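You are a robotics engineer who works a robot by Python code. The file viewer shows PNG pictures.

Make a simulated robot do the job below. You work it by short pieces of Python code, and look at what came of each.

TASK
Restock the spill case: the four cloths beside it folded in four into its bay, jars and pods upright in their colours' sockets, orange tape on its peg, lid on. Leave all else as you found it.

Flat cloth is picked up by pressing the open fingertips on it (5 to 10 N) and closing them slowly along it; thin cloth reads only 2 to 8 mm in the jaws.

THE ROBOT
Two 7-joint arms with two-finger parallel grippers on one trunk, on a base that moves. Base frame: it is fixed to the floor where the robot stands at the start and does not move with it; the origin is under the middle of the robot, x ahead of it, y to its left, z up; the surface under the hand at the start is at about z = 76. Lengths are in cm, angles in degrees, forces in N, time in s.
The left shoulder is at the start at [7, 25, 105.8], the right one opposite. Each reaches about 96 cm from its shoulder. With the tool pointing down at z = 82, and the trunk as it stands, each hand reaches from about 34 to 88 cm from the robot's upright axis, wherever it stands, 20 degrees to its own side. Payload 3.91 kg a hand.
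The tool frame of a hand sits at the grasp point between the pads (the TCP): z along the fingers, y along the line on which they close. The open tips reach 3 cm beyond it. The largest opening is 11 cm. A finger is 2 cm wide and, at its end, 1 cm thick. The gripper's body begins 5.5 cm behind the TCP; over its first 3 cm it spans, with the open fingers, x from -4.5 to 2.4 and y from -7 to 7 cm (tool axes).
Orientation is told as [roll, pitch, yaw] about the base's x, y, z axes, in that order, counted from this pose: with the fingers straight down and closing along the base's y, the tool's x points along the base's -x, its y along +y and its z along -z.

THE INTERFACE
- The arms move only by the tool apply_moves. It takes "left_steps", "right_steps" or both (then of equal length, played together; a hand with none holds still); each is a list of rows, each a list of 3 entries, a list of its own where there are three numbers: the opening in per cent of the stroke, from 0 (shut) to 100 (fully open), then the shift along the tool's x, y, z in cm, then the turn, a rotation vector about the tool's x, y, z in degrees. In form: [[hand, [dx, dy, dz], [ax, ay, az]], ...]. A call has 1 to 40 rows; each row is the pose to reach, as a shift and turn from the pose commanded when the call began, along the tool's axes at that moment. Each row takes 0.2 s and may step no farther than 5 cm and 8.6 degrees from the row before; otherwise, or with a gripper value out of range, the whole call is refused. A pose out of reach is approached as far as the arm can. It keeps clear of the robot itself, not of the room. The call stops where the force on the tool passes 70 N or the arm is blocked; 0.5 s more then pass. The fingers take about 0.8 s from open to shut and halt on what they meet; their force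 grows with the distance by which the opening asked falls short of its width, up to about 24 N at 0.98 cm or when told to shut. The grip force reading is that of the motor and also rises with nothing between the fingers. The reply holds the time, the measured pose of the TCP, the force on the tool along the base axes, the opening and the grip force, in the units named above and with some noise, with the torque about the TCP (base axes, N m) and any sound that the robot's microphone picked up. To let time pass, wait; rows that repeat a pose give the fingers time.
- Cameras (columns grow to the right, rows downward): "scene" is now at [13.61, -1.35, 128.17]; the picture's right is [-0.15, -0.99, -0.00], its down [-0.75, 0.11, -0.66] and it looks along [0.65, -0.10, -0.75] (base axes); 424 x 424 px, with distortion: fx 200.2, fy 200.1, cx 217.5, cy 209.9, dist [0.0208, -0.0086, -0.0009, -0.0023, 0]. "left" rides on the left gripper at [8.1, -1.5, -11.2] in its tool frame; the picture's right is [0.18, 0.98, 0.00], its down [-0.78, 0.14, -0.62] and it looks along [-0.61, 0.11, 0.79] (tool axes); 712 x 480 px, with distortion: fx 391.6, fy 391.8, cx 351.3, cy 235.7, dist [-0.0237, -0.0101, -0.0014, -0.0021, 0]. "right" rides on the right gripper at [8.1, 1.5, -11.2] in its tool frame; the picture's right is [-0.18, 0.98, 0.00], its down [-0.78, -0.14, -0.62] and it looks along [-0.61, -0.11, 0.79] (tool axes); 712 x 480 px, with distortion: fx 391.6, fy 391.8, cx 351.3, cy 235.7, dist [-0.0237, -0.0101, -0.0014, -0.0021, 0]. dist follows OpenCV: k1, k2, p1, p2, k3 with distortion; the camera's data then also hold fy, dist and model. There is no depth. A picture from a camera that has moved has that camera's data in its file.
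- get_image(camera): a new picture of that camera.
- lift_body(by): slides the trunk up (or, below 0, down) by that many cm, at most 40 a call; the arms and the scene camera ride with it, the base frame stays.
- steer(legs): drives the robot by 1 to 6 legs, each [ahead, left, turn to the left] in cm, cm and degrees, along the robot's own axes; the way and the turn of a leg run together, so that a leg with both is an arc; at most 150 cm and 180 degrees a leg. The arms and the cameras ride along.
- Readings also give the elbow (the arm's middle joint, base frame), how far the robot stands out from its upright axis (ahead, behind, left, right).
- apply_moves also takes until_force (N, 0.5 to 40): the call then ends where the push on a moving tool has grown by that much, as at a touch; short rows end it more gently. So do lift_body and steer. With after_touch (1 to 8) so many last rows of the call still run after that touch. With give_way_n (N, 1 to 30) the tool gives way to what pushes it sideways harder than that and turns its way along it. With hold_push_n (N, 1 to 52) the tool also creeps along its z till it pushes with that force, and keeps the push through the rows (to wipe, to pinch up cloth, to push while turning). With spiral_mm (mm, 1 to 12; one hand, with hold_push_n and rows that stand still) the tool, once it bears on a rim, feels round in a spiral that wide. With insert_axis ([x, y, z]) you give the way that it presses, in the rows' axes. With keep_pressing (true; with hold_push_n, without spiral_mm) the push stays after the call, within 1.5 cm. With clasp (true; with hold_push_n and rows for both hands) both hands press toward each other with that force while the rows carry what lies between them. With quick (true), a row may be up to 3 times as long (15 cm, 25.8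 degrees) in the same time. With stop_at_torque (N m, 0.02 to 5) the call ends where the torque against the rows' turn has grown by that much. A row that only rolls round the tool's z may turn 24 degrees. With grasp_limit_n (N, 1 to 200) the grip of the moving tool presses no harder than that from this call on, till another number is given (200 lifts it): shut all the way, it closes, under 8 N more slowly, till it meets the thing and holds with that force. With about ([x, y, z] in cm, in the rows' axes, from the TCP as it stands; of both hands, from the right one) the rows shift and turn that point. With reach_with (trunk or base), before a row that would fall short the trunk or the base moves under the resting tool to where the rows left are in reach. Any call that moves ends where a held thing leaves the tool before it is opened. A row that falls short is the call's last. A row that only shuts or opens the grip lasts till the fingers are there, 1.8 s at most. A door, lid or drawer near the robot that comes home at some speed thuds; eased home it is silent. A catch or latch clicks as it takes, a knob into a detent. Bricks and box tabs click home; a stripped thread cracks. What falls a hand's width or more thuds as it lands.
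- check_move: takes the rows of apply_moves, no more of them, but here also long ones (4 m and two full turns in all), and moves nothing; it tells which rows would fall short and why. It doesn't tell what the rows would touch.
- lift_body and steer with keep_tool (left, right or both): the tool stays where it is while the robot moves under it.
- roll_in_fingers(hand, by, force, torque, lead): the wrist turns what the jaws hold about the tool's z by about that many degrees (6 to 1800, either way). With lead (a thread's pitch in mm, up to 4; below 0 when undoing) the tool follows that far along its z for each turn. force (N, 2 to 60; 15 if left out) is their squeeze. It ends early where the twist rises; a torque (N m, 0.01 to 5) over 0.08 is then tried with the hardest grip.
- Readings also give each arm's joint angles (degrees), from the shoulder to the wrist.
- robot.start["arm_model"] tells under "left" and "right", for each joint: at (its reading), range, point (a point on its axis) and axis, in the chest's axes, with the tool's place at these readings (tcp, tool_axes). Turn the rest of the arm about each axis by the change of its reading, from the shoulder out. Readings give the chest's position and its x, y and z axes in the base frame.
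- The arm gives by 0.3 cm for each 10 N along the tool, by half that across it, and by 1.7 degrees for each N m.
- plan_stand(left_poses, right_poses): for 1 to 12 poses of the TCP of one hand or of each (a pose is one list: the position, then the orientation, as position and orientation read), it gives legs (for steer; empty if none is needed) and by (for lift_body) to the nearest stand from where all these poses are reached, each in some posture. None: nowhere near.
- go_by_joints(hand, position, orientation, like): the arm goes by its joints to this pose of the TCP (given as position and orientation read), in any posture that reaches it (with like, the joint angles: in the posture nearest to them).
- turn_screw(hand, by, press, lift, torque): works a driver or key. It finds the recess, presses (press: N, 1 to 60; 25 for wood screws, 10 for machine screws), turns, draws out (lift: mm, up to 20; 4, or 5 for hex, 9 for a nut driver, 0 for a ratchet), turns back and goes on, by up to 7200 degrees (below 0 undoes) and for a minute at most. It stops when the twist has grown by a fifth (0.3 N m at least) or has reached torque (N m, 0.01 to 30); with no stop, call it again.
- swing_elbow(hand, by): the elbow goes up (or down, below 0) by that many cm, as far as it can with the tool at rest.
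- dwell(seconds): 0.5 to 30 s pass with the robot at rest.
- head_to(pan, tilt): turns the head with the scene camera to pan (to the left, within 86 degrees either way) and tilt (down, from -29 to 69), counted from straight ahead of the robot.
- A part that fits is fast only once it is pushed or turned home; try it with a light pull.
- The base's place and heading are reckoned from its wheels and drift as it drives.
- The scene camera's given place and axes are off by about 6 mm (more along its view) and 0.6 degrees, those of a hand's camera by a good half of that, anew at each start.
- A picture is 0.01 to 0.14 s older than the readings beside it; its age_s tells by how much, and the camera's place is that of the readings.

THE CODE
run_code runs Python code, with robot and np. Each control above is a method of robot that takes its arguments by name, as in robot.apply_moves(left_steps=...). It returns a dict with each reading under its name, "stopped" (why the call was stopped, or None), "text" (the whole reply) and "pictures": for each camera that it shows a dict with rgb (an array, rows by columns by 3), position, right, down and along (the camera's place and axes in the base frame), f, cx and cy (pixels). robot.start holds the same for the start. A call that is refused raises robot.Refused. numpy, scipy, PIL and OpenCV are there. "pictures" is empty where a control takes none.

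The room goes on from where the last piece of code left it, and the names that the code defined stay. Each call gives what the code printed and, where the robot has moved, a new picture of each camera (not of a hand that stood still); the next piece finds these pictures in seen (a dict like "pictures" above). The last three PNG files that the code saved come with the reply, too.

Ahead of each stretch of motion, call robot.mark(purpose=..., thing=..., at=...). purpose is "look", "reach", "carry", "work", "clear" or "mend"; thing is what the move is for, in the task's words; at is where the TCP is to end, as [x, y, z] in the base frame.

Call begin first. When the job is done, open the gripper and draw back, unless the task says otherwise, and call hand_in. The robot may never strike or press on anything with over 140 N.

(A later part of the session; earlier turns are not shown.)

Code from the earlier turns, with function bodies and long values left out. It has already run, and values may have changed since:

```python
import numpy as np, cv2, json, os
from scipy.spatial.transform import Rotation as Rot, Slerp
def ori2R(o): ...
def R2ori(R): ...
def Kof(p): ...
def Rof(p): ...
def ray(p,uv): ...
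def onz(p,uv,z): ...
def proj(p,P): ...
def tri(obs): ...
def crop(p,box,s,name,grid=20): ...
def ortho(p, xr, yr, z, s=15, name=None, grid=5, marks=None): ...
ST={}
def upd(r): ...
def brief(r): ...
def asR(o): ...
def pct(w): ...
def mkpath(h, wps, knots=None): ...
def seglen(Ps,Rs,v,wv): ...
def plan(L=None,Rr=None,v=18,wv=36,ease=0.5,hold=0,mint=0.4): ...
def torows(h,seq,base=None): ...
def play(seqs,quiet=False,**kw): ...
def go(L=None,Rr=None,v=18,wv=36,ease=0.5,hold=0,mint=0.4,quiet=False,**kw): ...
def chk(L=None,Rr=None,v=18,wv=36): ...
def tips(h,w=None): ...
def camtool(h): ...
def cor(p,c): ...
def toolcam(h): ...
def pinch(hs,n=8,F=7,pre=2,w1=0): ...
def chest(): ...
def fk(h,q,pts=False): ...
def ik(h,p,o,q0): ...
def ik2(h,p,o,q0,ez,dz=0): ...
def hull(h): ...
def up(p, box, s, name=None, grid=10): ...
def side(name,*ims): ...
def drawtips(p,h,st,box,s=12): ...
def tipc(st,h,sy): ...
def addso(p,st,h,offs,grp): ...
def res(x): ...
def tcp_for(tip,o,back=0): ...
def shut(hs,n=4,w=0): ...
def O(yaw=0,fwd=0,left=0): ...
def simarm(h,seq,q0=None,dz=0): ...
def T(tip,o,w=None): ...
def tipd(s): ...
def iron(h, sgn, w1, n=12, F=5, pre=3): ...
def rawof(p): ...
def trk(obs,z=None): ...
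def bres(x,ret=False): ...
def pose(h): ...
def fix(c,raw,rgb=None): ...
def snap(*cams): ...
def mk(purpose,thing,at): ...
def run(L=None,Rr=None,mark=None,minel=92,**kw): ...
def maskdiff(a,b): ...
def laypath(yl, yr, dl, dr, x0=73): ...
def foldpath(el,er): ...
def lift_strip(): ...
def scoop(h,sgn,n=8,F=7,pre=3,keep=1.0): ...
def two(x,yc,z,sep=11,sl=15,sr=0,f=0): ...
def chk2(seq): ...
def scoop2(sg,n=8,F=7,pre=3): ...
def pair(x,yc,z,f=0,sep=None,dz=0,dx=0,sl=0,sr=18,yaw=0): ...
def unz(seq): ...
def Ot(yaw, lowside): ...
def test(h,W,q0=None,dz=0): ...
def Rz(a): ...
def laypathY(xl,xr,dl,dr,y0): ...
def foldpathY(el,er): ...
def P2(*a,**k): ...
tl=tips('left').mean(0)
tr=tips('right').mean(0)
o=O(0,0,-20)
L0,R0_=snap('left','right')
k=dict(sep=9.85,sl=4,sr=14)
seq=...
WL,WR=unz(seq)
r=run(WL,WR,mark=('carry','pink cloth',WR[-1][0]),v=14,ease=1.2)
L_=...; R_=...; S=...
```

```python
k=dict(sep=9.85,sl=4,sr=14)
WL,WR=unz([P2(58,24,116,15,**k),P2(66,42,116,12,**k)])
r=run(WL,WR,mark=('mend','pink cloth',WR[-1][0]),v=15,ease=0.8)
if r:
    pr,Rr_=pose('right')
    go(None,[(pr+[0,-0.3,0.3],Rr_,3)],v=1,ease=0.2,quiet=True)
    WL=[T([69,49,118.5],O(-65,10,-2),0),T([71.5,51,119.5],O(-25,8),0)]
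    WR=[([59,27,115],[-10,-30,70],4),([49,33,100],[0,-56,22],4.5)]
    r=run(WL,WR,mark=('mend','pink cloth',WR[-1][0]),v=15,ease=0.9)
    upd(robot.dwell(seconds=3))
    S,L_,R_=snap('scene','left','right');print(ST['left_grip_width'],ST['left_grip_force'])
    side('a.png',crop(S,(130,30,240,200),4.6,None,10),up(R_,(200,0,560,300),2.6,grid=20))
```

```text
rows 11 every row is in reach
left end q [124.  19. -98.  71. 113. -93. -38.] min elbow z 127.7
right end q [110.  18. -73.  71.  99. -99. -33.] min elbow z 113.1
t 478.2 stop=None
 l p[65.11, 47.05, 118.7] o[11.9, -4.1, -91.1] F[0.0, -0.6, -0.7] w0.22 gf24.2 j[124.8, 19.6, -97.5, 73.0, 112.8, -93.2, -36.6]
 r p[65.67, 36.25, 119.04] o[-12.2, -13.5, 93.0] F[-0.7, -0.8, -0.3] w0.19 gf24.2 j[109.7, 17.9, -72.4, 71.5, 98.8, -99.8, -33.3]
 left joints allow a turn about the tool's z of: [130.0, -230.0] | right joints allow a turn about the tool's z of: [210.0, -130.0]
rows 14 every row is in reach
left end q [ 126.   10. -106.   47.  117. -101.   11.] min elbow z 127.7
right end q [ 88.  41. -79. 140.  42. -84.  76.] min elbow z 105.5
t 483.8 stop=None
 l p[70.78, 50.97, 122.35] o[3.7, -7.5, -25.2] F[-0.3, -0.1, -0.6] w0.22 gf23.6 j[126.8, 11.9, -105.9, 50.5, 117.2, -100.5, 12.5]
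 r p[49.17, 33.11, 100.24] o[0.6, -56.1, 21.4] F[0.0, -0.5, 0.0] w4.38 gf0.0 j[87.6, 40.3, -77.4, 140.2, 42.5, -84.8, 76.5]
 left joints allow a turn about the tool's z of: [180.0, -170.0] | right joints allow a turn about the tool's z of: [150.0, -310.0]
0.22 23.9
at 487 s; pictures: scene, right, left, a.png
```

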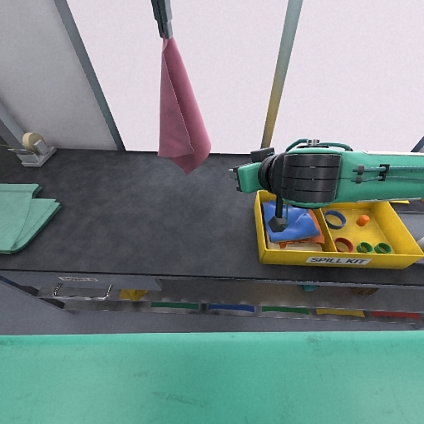

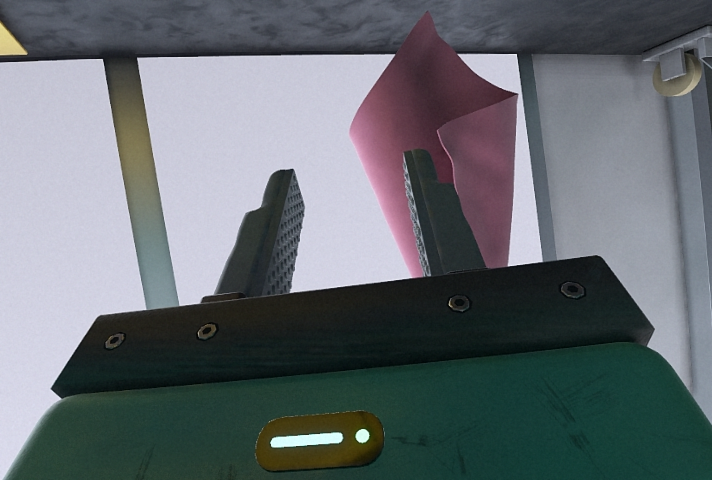

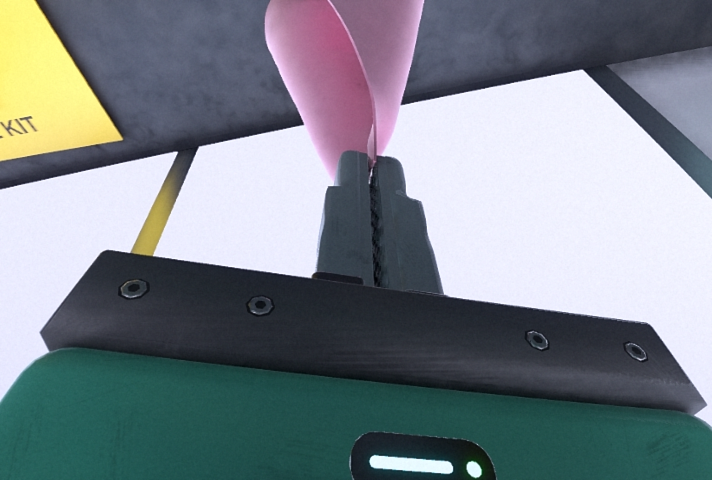

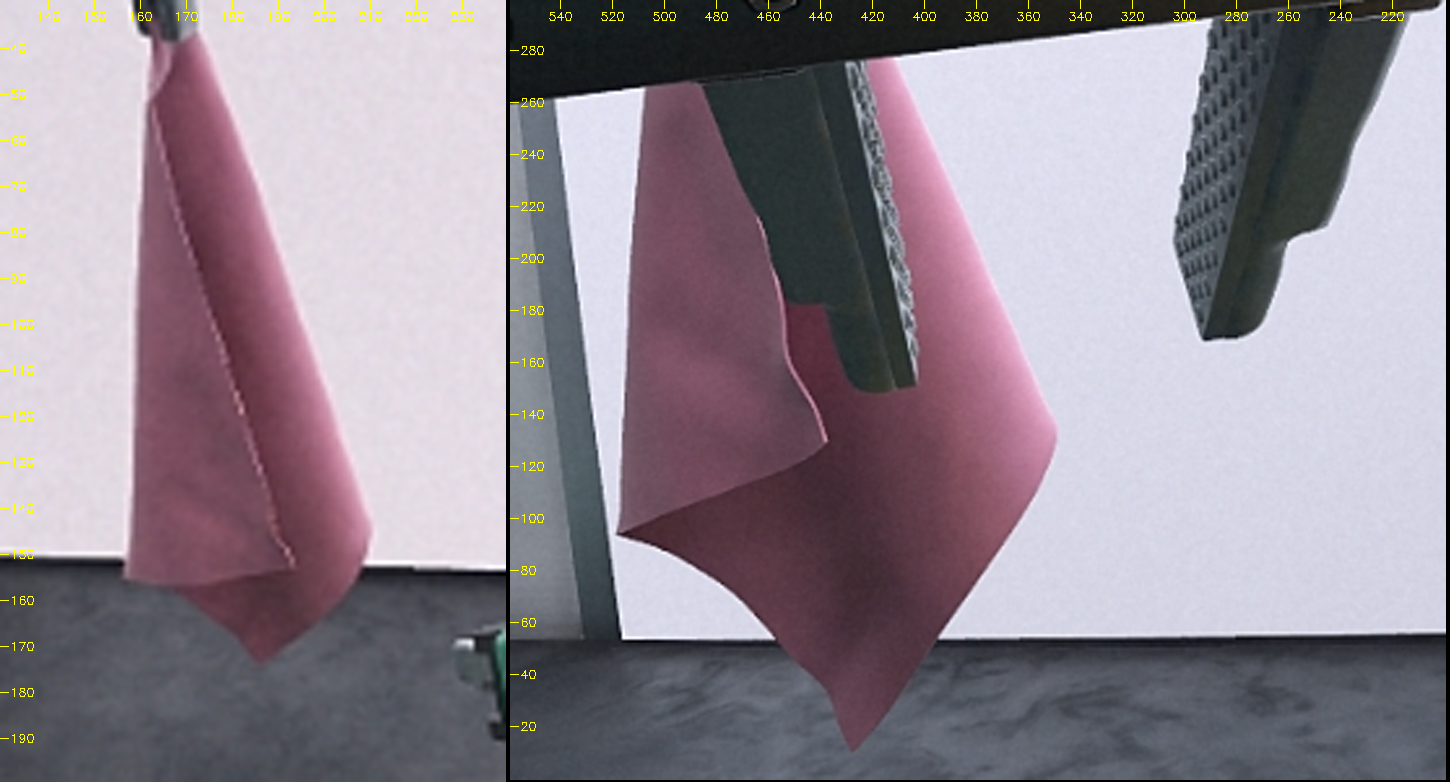

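```python
A=tips('left').mean(0);print(A)
for a,b in [((193.3,153),(437,129)),((156.5,155),(518.5,93.5)),((175,156),(478,110)),((186,174),(427,10)),((210.5,144),(349,130))]:
    X=tri([(S,a),(R_,b)]);print(a,X,np.linalg.norm(X[0]-A).round(1))
side('a.png',crop(S,(150,110,215,180),11,None,10),up(R_,(400,70,530,220),5,grid=20))
```

```text
[ 71.51  50.95 119.56]
(193.3, 153) (array([65.65, 46.82, 93.54]), [0.05387779173676415, 0.05387779173677778]) 27.0
(156.5, 155) (array([70.21, 59.68, 89.66]), [0.009566543696493863, 0.009566543696467974]) 31.2
(175, 156) (array([67.48, 52.76, 91.51]), [0.35071034993570316, 0.35071034993569633]) 28.4
(186, 174) (array([71.99, 51.2 , 80.07]), [0.004484710941326248, 0.004484710941326852]) 39.5
(210.5, 144) (array([74.46, 41.74, 91.1 ]), [0.010016705833787058, 0.010016705833797877]) 30.1
at 487 s; pictures: a.png
```

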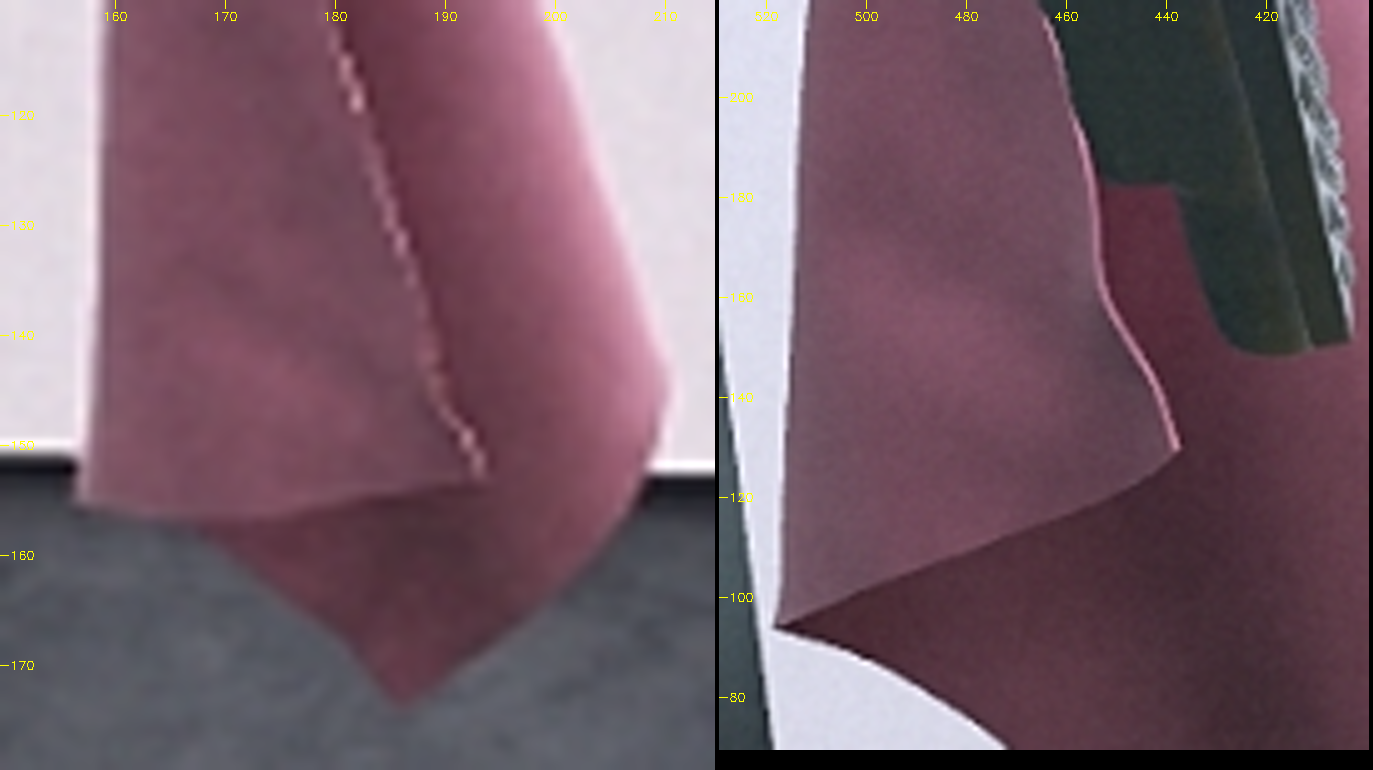

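```python
Bn=np.array([65.65,46.82,93.54]);oR=asR([0,-62,64])
tip=Bn-0.9*oR[:,0]
WR=[(tcp_for(tip,asR([0,-60,52]),9),asR([0,-60,52]),4.5),(tcp_for(tip,oR,3),oR,4.5)]
r=run(None,WR,mark=('mend','pink cloth',tcp_for(tip,oR,-2.2)),v=12)
R_,S=snap('right','scene')
side('a.png',up(R_,(240,60,500,290),3.6,None,20),crop(S,(150,110,215,180),11,None,10));print(proj(R_,Bn),proj(S,Bn))
```

```text
rows 9 every row is in reach
right end q [ 85.  35. -83. 104.  80. -33.   7.] min elbow z 103.2
t 491.2 stop=None
 l p[70.78, 50.99, 122.35] o[3.7, -7.5, -25.2] F[0.0, 0.0, -0.4] w0.22 gf24.3 j[126.9, 12.0, -105.9, 50.8, 117.2, -100.4, 12.7]
 r p[63.71, 42.48, 97.33] o[0.0, -62.0, 64.1] F[-0.3, -0.8, 0.3] w4.38 gf0.0 j[84.6, 35.1, -82.8, 104.2, 79.6, -33.3, 7.7]
 right joints allow a turn about the tool's z of: [170.0, -180.0]
[347.75 133.25] [193.44 153.1 ]
at 491 s; pictures: scene, right, a.png
```

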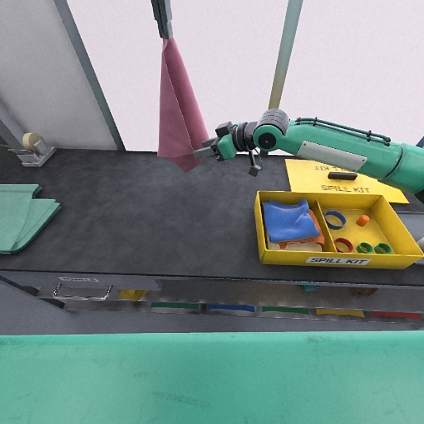

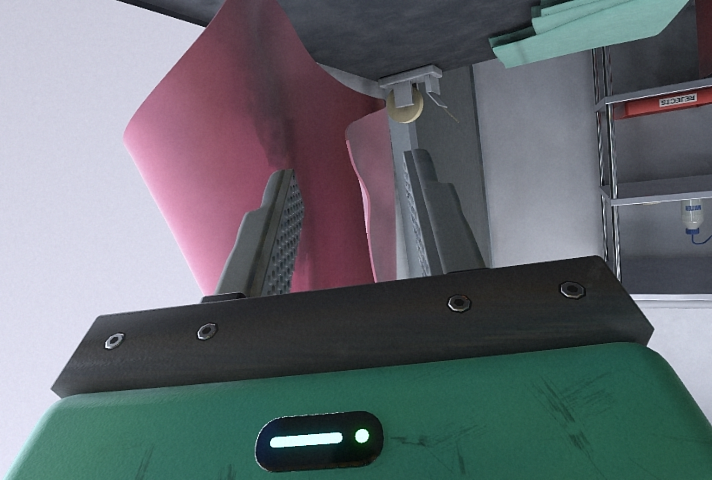

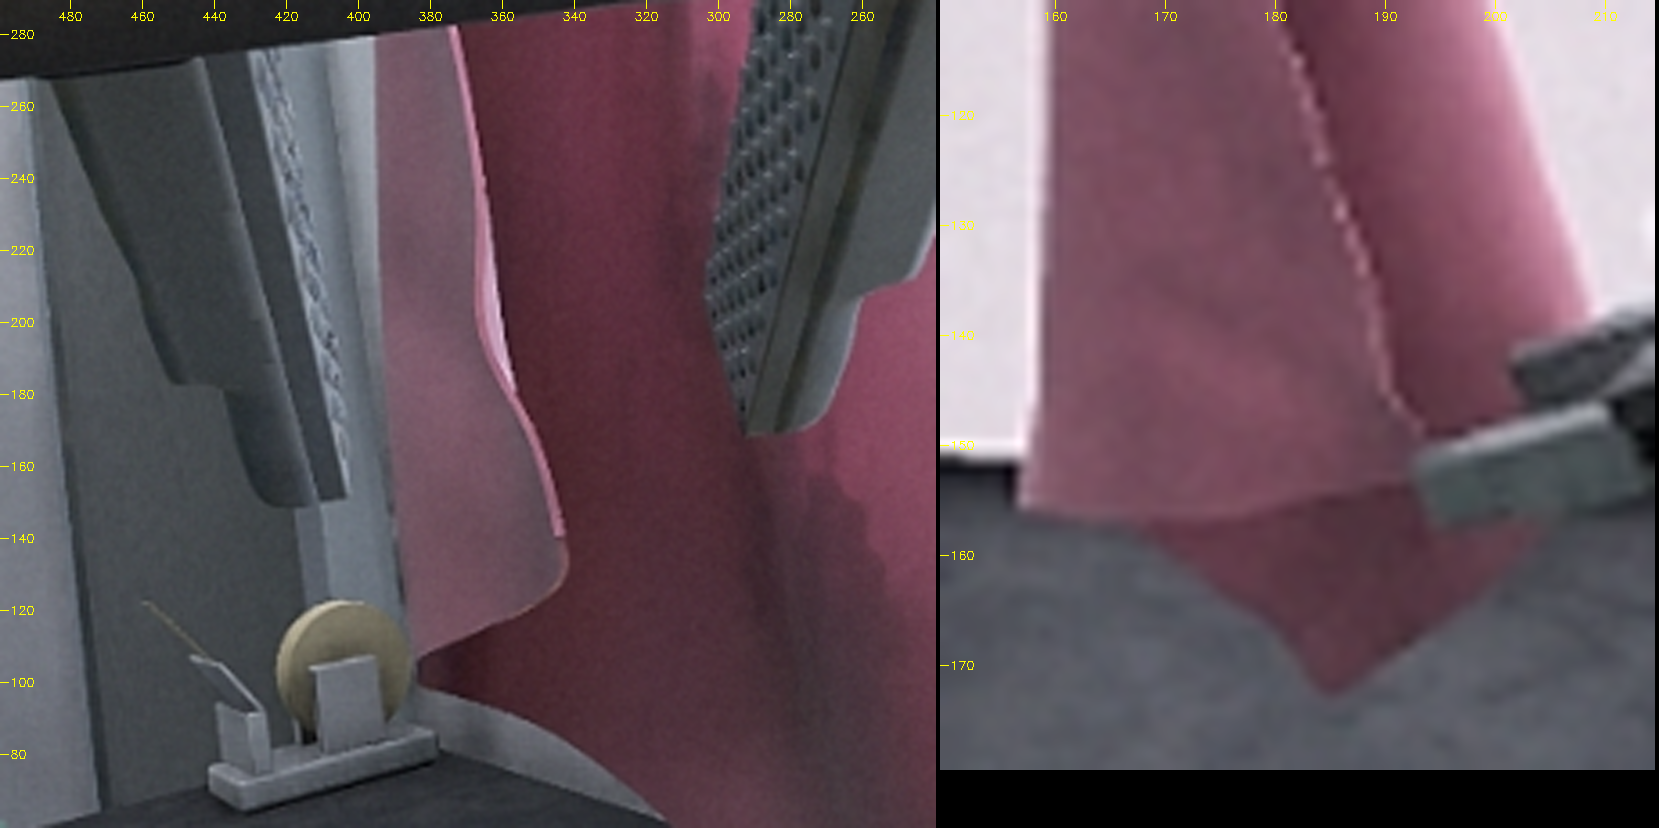

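```python
tip=Bn+[0,-0.2,0.15]-0.8*oR[:,0]
mk('mend','pink cloth',tcp_for(tip,oR,-2.1))
go(None,[(tcp_for(tip,oR,-2.0),oR,4.0)],v=7,quiet=True)
R0_=snap('right')
r=shut(['right'])
R_=snap('right')
side('a.png',up(R0_,(240,60,500,290),3,None,20),up(R_,(240,60,500,290),3,None,20));print(tips('right').mean(0))
```

```text
t 494.7 stop=None
 l p[70.78, 51.0, 122.35] o[3.7, -7.5, -25.2] F[0.1, -0.1, -0.4] w0.22 gf24.0 j[126.9, 12.0, -105.9, 50.8, 117.2, -100.4, 12.7]
 r p[65.62, 46.14, 95.11] o[-0.3, -62.1, 64.4] F[-0.5, -0.5, 0.1] w0.19 gf24.3 j[82.8, 29.3, -83.4, 98.5, 76.7, -32.0, 8.0]
 right joints allow a turn about the tool's z of: [200.0, -360.0]
[66.61 48.53 93.46]
at 495 s; pictures: scene, right, a.png
```

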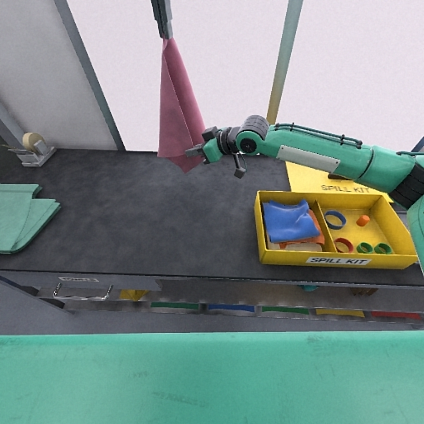

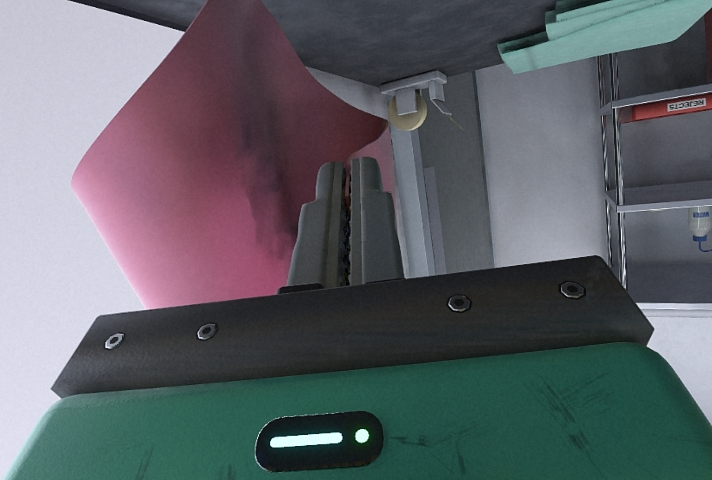

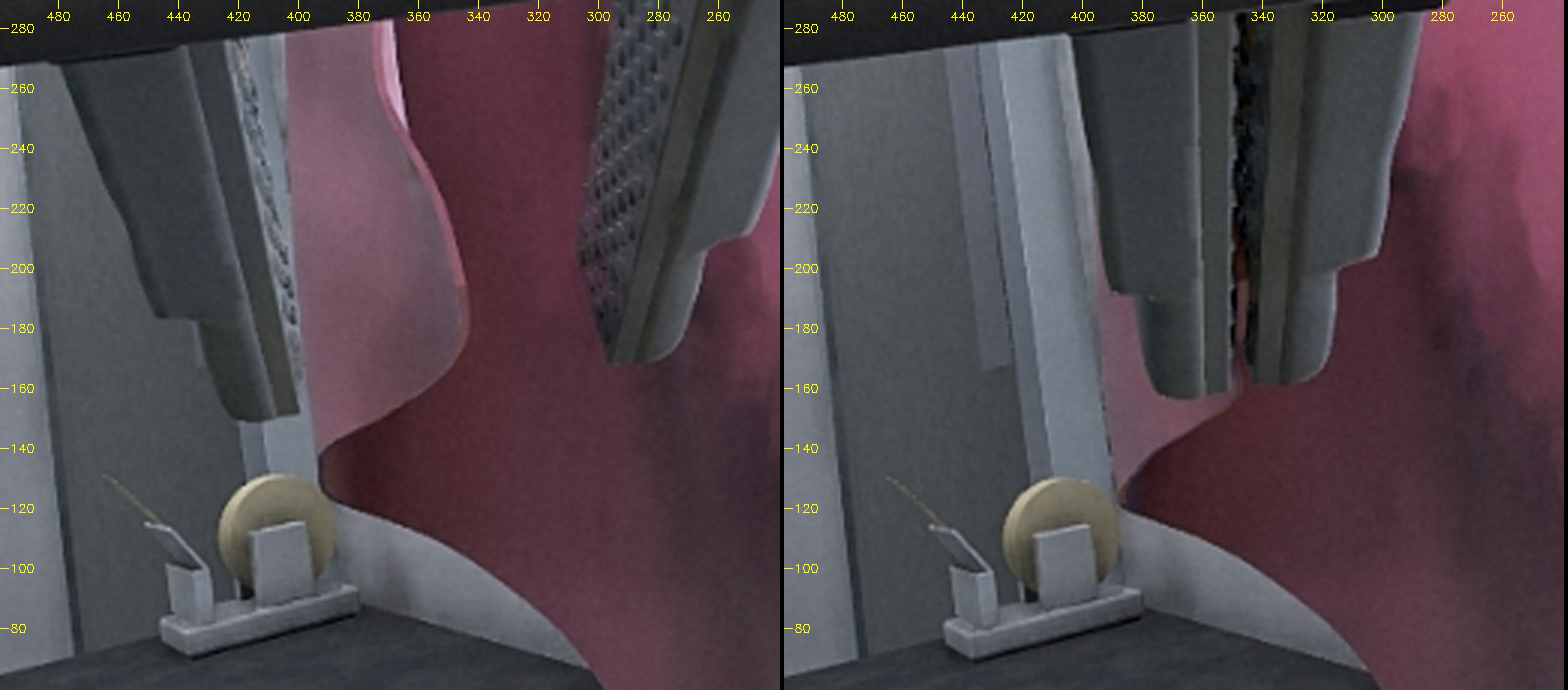

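```python
Y0=61.5
WL=[T([72,54,116],O(-17,2,2),0),T([72.2,58,111.5],O(-8,-5,5),0),T([72,Y0,108],O(0,-10,8),0)]
WR=[T([60,50.5,96.3],asR([0,-52,44]),0),T([52,56,101.5],asR([0,-32,20]),0),T([46.3,Y0,107.6],O(0,5,8),0)]
s=plan(WL,WR,14,36);d=tipd(s);print(d.round(1))
r=run(WL,WR,mark=('mend','pink cloth',WR[-1][0]),v=14,ease=0.9)
if r:
    S,L_,R_=snap('scene','left','right')
    print(tips('left').mean(0),tips('right').mean(0))
    side('a.png',up(L_,(200,0,560,260),2.2,grid=20),up(R_,(180,0,540,260),2.2,grid=20))
```

```text
[26.4 25.6 24.6 23.7 23.  22.6 22.4 22.5 22.6 23.1 23.7 24.4 25.1 25.6 25.7]
rows 15 every row is in reach
left end q [ 118.   14. -115.   45.  118. -110.   25.] min elbow z 123.6
right end q [ 102.  -10.  -67.   80.   93. -105.   92.] min elbow z 102.0
t 499.7 stop=None
 l p[72.18, 61.14, 110.68] o[7.7, 10.1, -0.3] F[0.1, 0.1, -0.5] w0.22 gf24.0 j[118.1, 15.8, -113.6, 47.7, 117.5, -109.7, 27.0]
 r p[46.31, 61.21, 110.77] o[8.0, -4.8, -0.1] F[0.2, -0.3, -0.5] w0.19 gf23.9 j[107.8, -8.5, -73.0, 79.9, 100.1, -98.6, 91.6]
 left joints allow a turn about the tool's z of: [200.0, -150.0] | right joints allow a turn about the tool's z of: [40.0, -220.0]
[ 71.95  61.52 107.93] [ 46.39  61.63 107.57]
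at 500 s; pictures: scene, right, left, a.png
```

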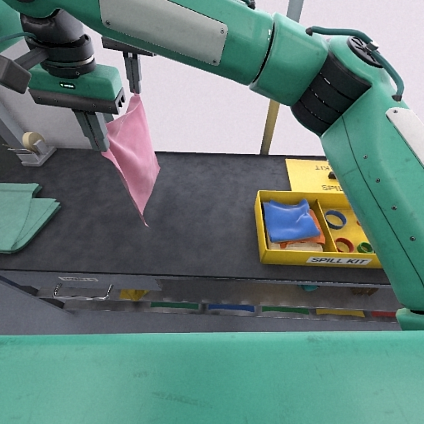

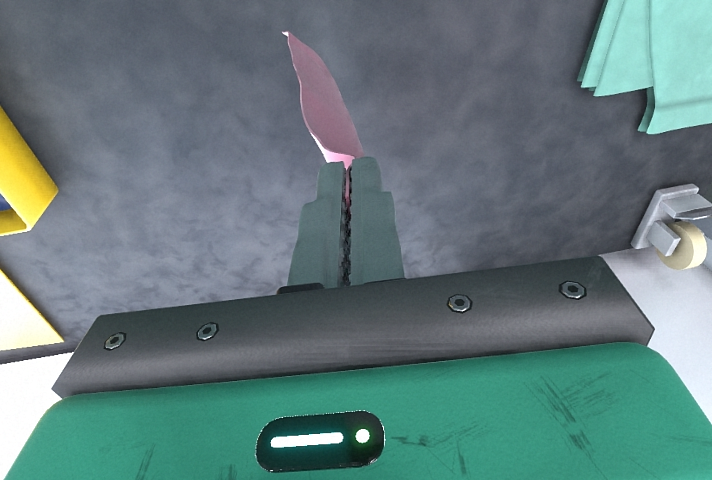

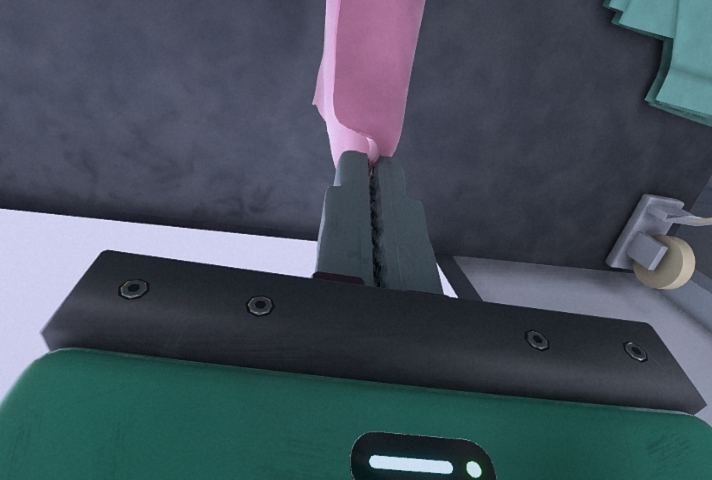

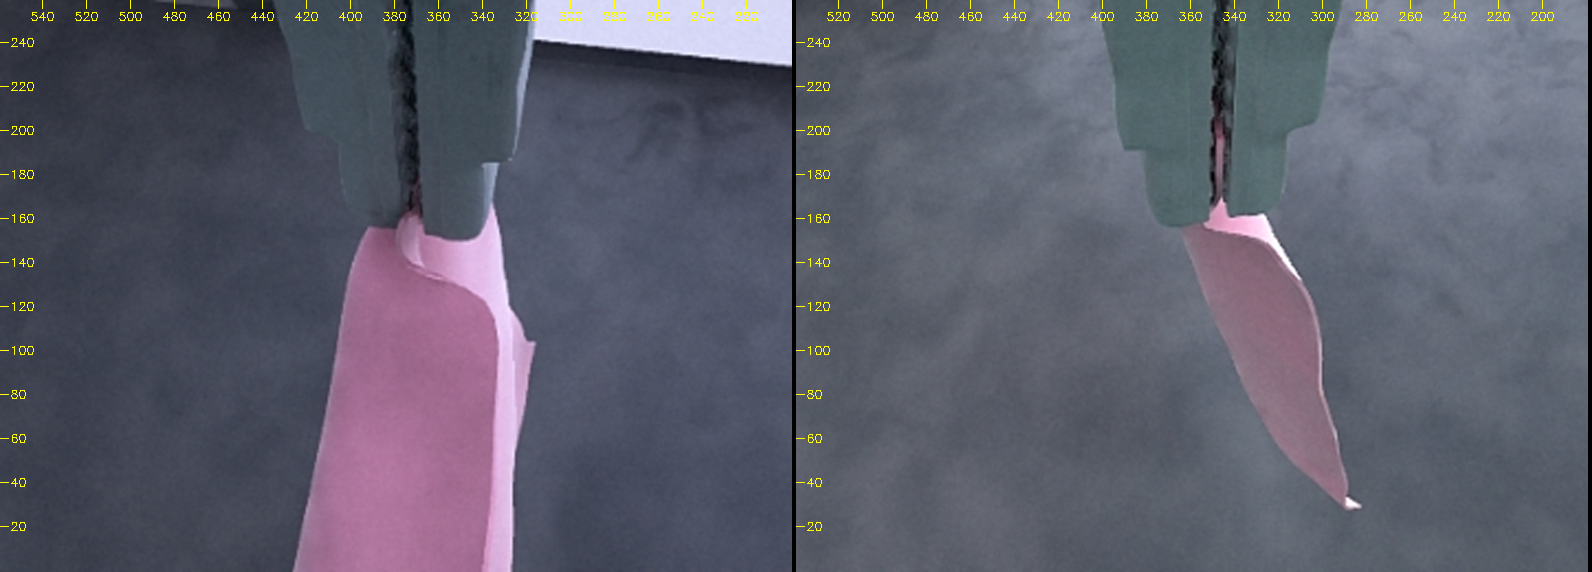

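```python
def laypathY(xl,xr,dl,dr,y0,fl=2):
    base=[(-2.5,103.6,16,(0,1)),(-15.5,90.3,18,(-.7,.7)),(-26.5,81.6,14,(-.9,.4)),(-30.3,79.6,10,(-1,.1))]
    L=[T([xl,y0+y-dl*u[0],z-dl*u[1]],O(0,fl,f),0) for y,z,f,u in base]
    R=[T([xr,y0+y-dr*u[0],z-dr*u[1]],O(0,0,f),0) for y,z,f,u in base]
    return L,R
WL,WR=laypathY(72.2,45.65,1.4,2.0,62,fl=-8)
r=run(WL,WR,mark=('mend','pink cloth',WR[-1][0]),v=14,ease=0.6)
S,L_,R_=snap('scene','left','right')
print(tips('left').mean(0),tips('right').mean(0))
ortho(S,(38,84),(24,72),76.2,14,'c.png',5);
```

```text
rows 15 every row is in reach
left end q [  94.  -23. -100.    2.   95.  -94.   29.] min elbow z 103.6
right end q [ 80.  36. -87. 121.  83. -82.  84.] min elbow z 100.3
t 505.7 stop=None
 l p[72.56, 32.44, 82.12] o[10.1, 7.8, 0.3] F[-0.2, -0.1, -0.2] w0.22 gf23.5 j[89.3, -21.2, -116.0, 15.5, 111.0, -94.7, 35.2]
 r p[45.79, 33.04, 82.7] o[9.6, 0.1, -0.1] F[0.2, -0.4, -0.4] w0.19 gf24.0 j[79.8, 36.0, -86.1, 121.1, 82.6, -82.9, 84.5]
 left joints allow a turn about the tool's z of: [200.0, -140.0] | right joints allow a turn about the tool's z of: [90.0, -250.0]
[72.45 32.94 79.37] [45.61 33.54 79.5 ]
at 506 s; pictures: scene, right, left, c.png
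```

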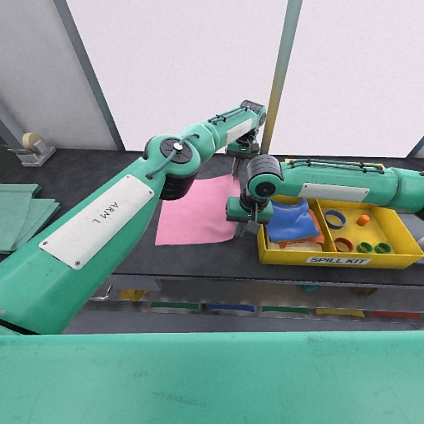

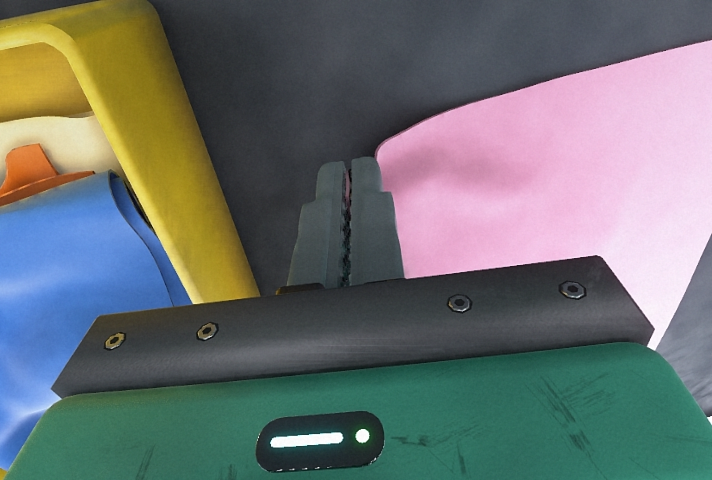

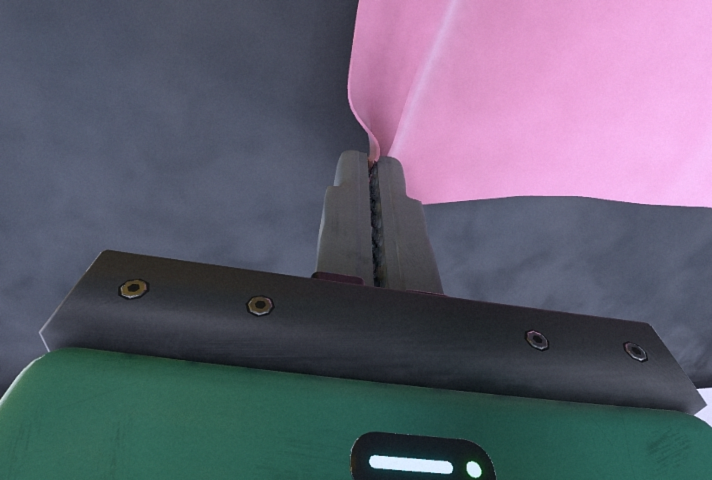

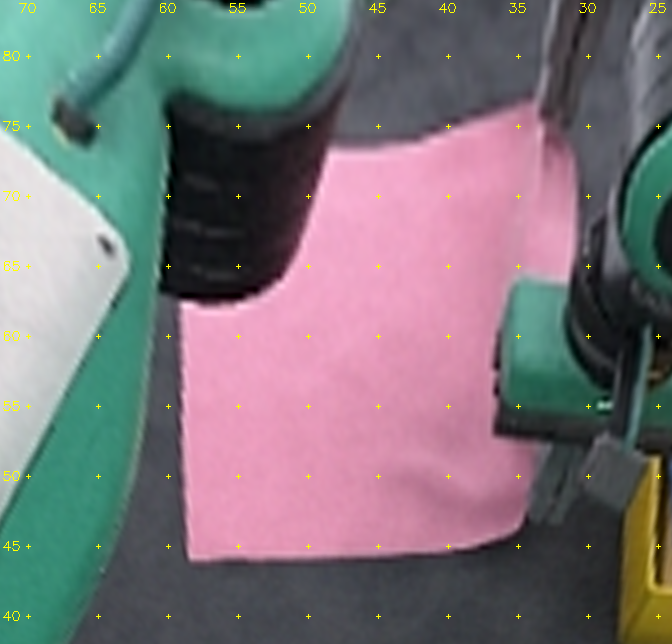

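```python
WL,WR=foldpathY((71.8,57.5),(44.8,55.6))
WL=[T(w[0]+3*w[1][:,2],Rot.from_euler('y',6,degrees=True).as_matrix()@w[1],0) for w in WL]
r=run(WL,WR,mark=('work','pink cloth',WR[-1][0]),v=12,ease=0.6)
S,L_,R_=snap('scene','left','right')
print(tips('left').mean(0),tips('right').mean(0))
side('a.png',ortho(L_,(62,80),(48,68),76.3,35,None,2),ortho(R_,(38,56),(48,68),76.3,35,None,2))
```

```text
rows 12 every row is in reach
left end q [ -66.  -23. -117.    2. -149.  -20. -157.] min elbow z 70.9
right end q [  86.  -13.  -98.   80.   89. -102.   94.] min elbow z 100.3
NOT RUN
[72.45 32.94 79.37] [45.61 33.54 79.5 ]
at 506 s; pictures: scene, a.png
```

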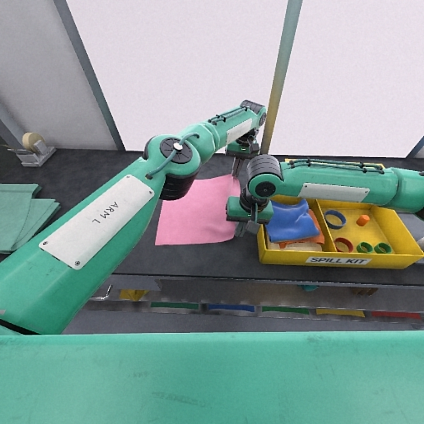

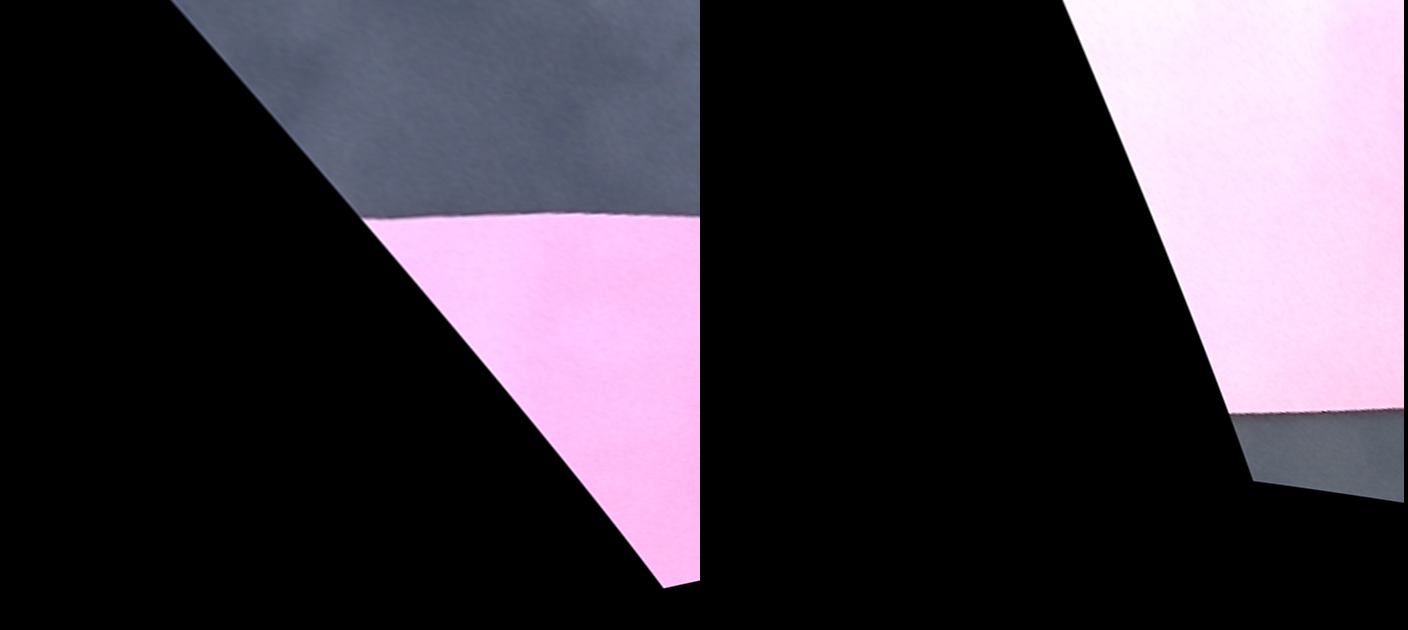

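```python
WL,WR=foldpathY((71.8,57.5),(44.8,55.6))
r=run(WL,WR,mark=('work','pink cloth',WR[-1][0]),v=12,ease=0.6)
if r:
    S,L_,R_=snap('scene','left','right')
    print(tips('left').mean(0),tips('right').mean(0))
    side('a.png',ortho(L_,(62,80),(48,68),76.3,35,None,2),ortho(R_,(38,56),(48,68),76.3,35,None,2))
else:
    s=plan(WL,WR,12,36)
    for x in simarm('left',s['left']): print(x[0].round(),x[1],round(x[2],2))
```

```text
rows 12 every row is in reach
left end q [ 85.  34. -95.  71. 105. -70.  34.] min elbow z 103.2
right end q [  86.  -13.  -98.   80.   89. -102.   94.] min elbow z 100.3
t 510.2 stop=None
 l p[71.39, 58.84, 80.13] o[-19.6, 0.3, 0.0] F[-0.2, -0.1, -0.3] w0.19 gf24.3 j[94.4, 33.0, -110.2, 72.7, 116.3, -62.9, 31.7]
 r p[45.03, 56.65, 80.57] o[-19.6, -0.3, 0.0] F[0.4, -0.3, -0.6] w0.19 gf23.9 j[86.8, -13.0, -98.2, 81.4, 88.9, -101.7, 94.6]
 left joints allow a turn about the tool's z of: [200.0, -160.0] | right joints allow a turn about the tool's z of: [80.0, -260.0]
[71.67 57.81 77.48] [44.87 55.65 77.5 ]
at 510 s; pictures: scene, right, left, a.png
```

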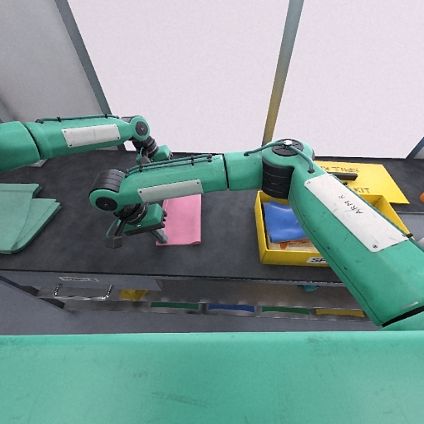

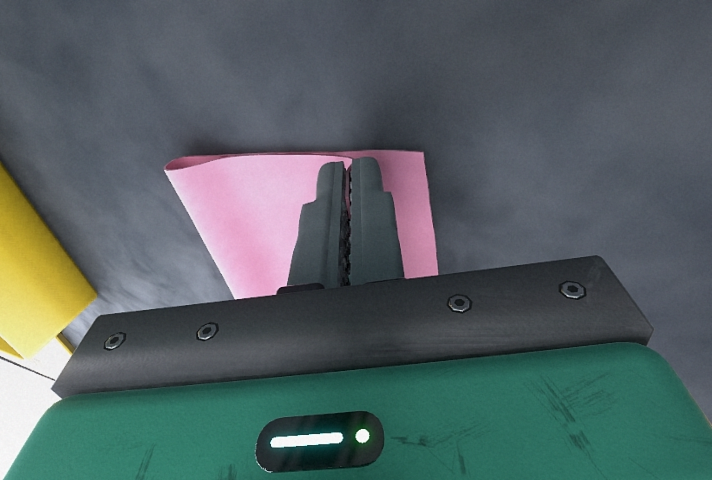

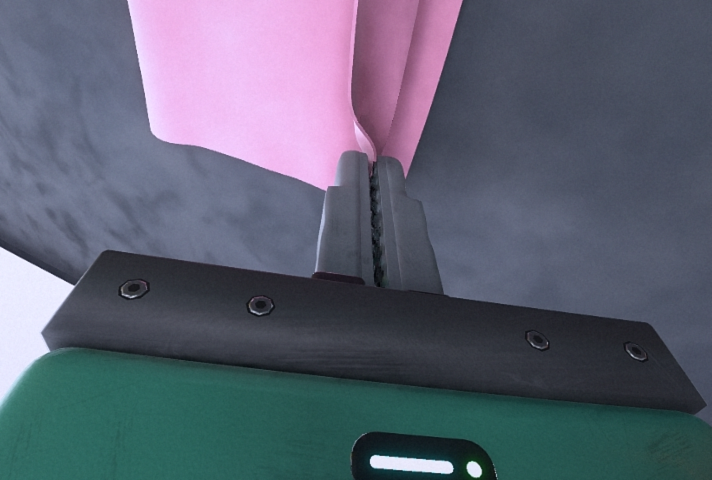

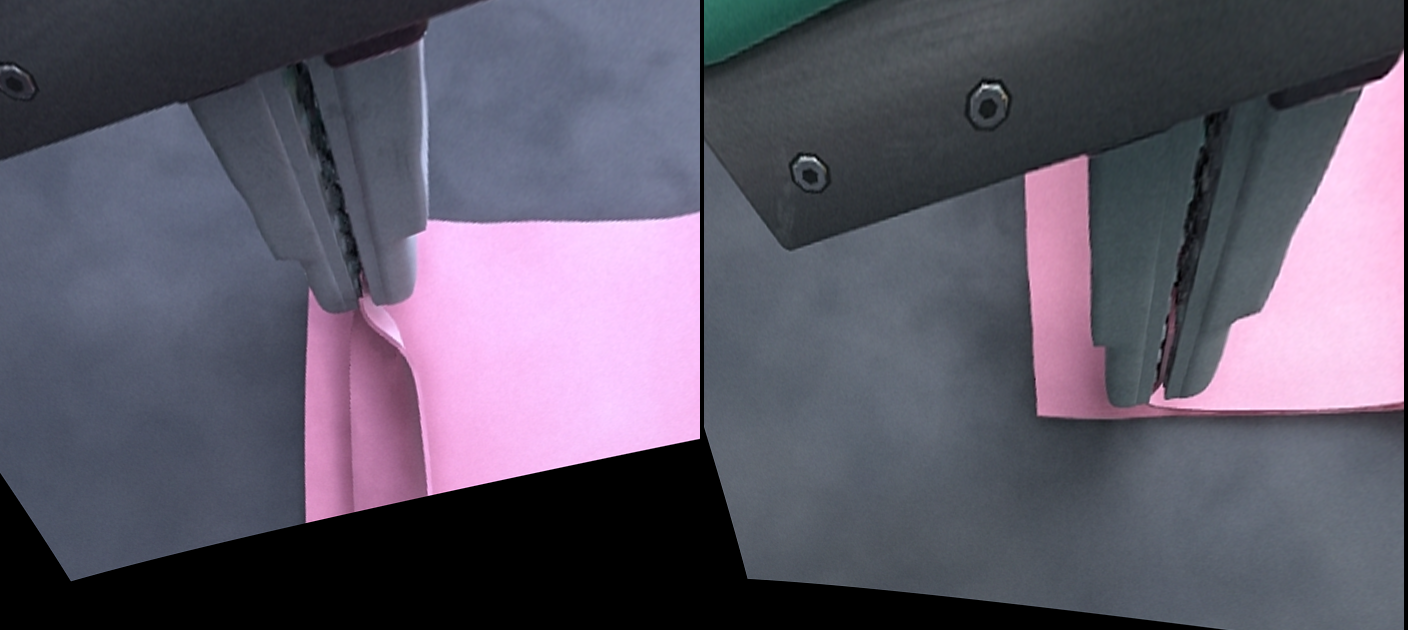

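```python
tl=tips('left').mean(0);tr=tips('right').mean(0)
o=O(0,0,-20)
WL=[T(tl+[0,0.6,0.1],o,2.4),T(tl+[-0.5,3.4,1.6],O(0,0,-18),2.6),T(tl+[-1.5,5,6.5],O(-8,0,-12),2.8),T([62,63,86],O(-45,2,-4),4),T([45.2,56.8,81.5],O(-90,3,-2),4.6)]
WR=[T(tr+[0,1.0,0.1],o,2.4),T(tr+[0,1.8,3],O(0,0,-18),2.6),T(tr+[0,0.5,7.5],O(8,0,-12),2.8),T([45.2,46.8,86],O(55,2,8),4),T([45.2,46.8,81.5],O(90,5,16),4.6)]
mk('clear','pink cloth',WR[0][0])
go(WL[:1],WR[:1],v=2,ease=0.2,quiet=True)
r=run(WL[1:],WR[1:],mark=('reach','pink cloth',WR[-1][0]),v=14,ease=0.6)
S,L_,R_=snap('scene','left','right')
print(tips('left').mean(0),tips('right').mean(0))
ortho(S,(38,82),(40,66),76.3,18,'c.png',5)
ortho(L_,(40,60),(42,64),76.4,32,'a.png',2)
ortho(R_,(40,78),(42,64),76.4,22,'b.png',2);
```

```text
rows 19 every row is in reach
left end q [ 107.   44. -115.  127.   90.  -70.   -9.] min elbow z 107.9
right end q [ 82.  20. -88. 116.  77. -77.   5.] min elbow z 101.4
t 516.6 stop=None
 l p[44.82, 57.05, 84.18] o[3.2, -2.2, -90.1] F[0.2, -0.1, -0.3] w4.48 gf0.1 j[107.5, 44.9, -115.1, 128.4, 89.0, -70.0, -8.3]
 r p[45.15, 46.04, 84.65] o[-5.0, -15.8, 91.1] F[-0.6, -0.9, -0.1] w4.61 gf0.0 j[85.1, 19.5, -90.0, 115.7, 78.4, -75.3, 6.2]
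 left joints allow a turn about the tool's z of: [160.0, -180.0] | right joints allow a turn about the tool's z of: [170.0, -180.0]
[45.28 56.91 81.36] [45.22 46.86 81.53]
at 517 s; pictures: scene, right, left, c.png, a.png, b.png
```

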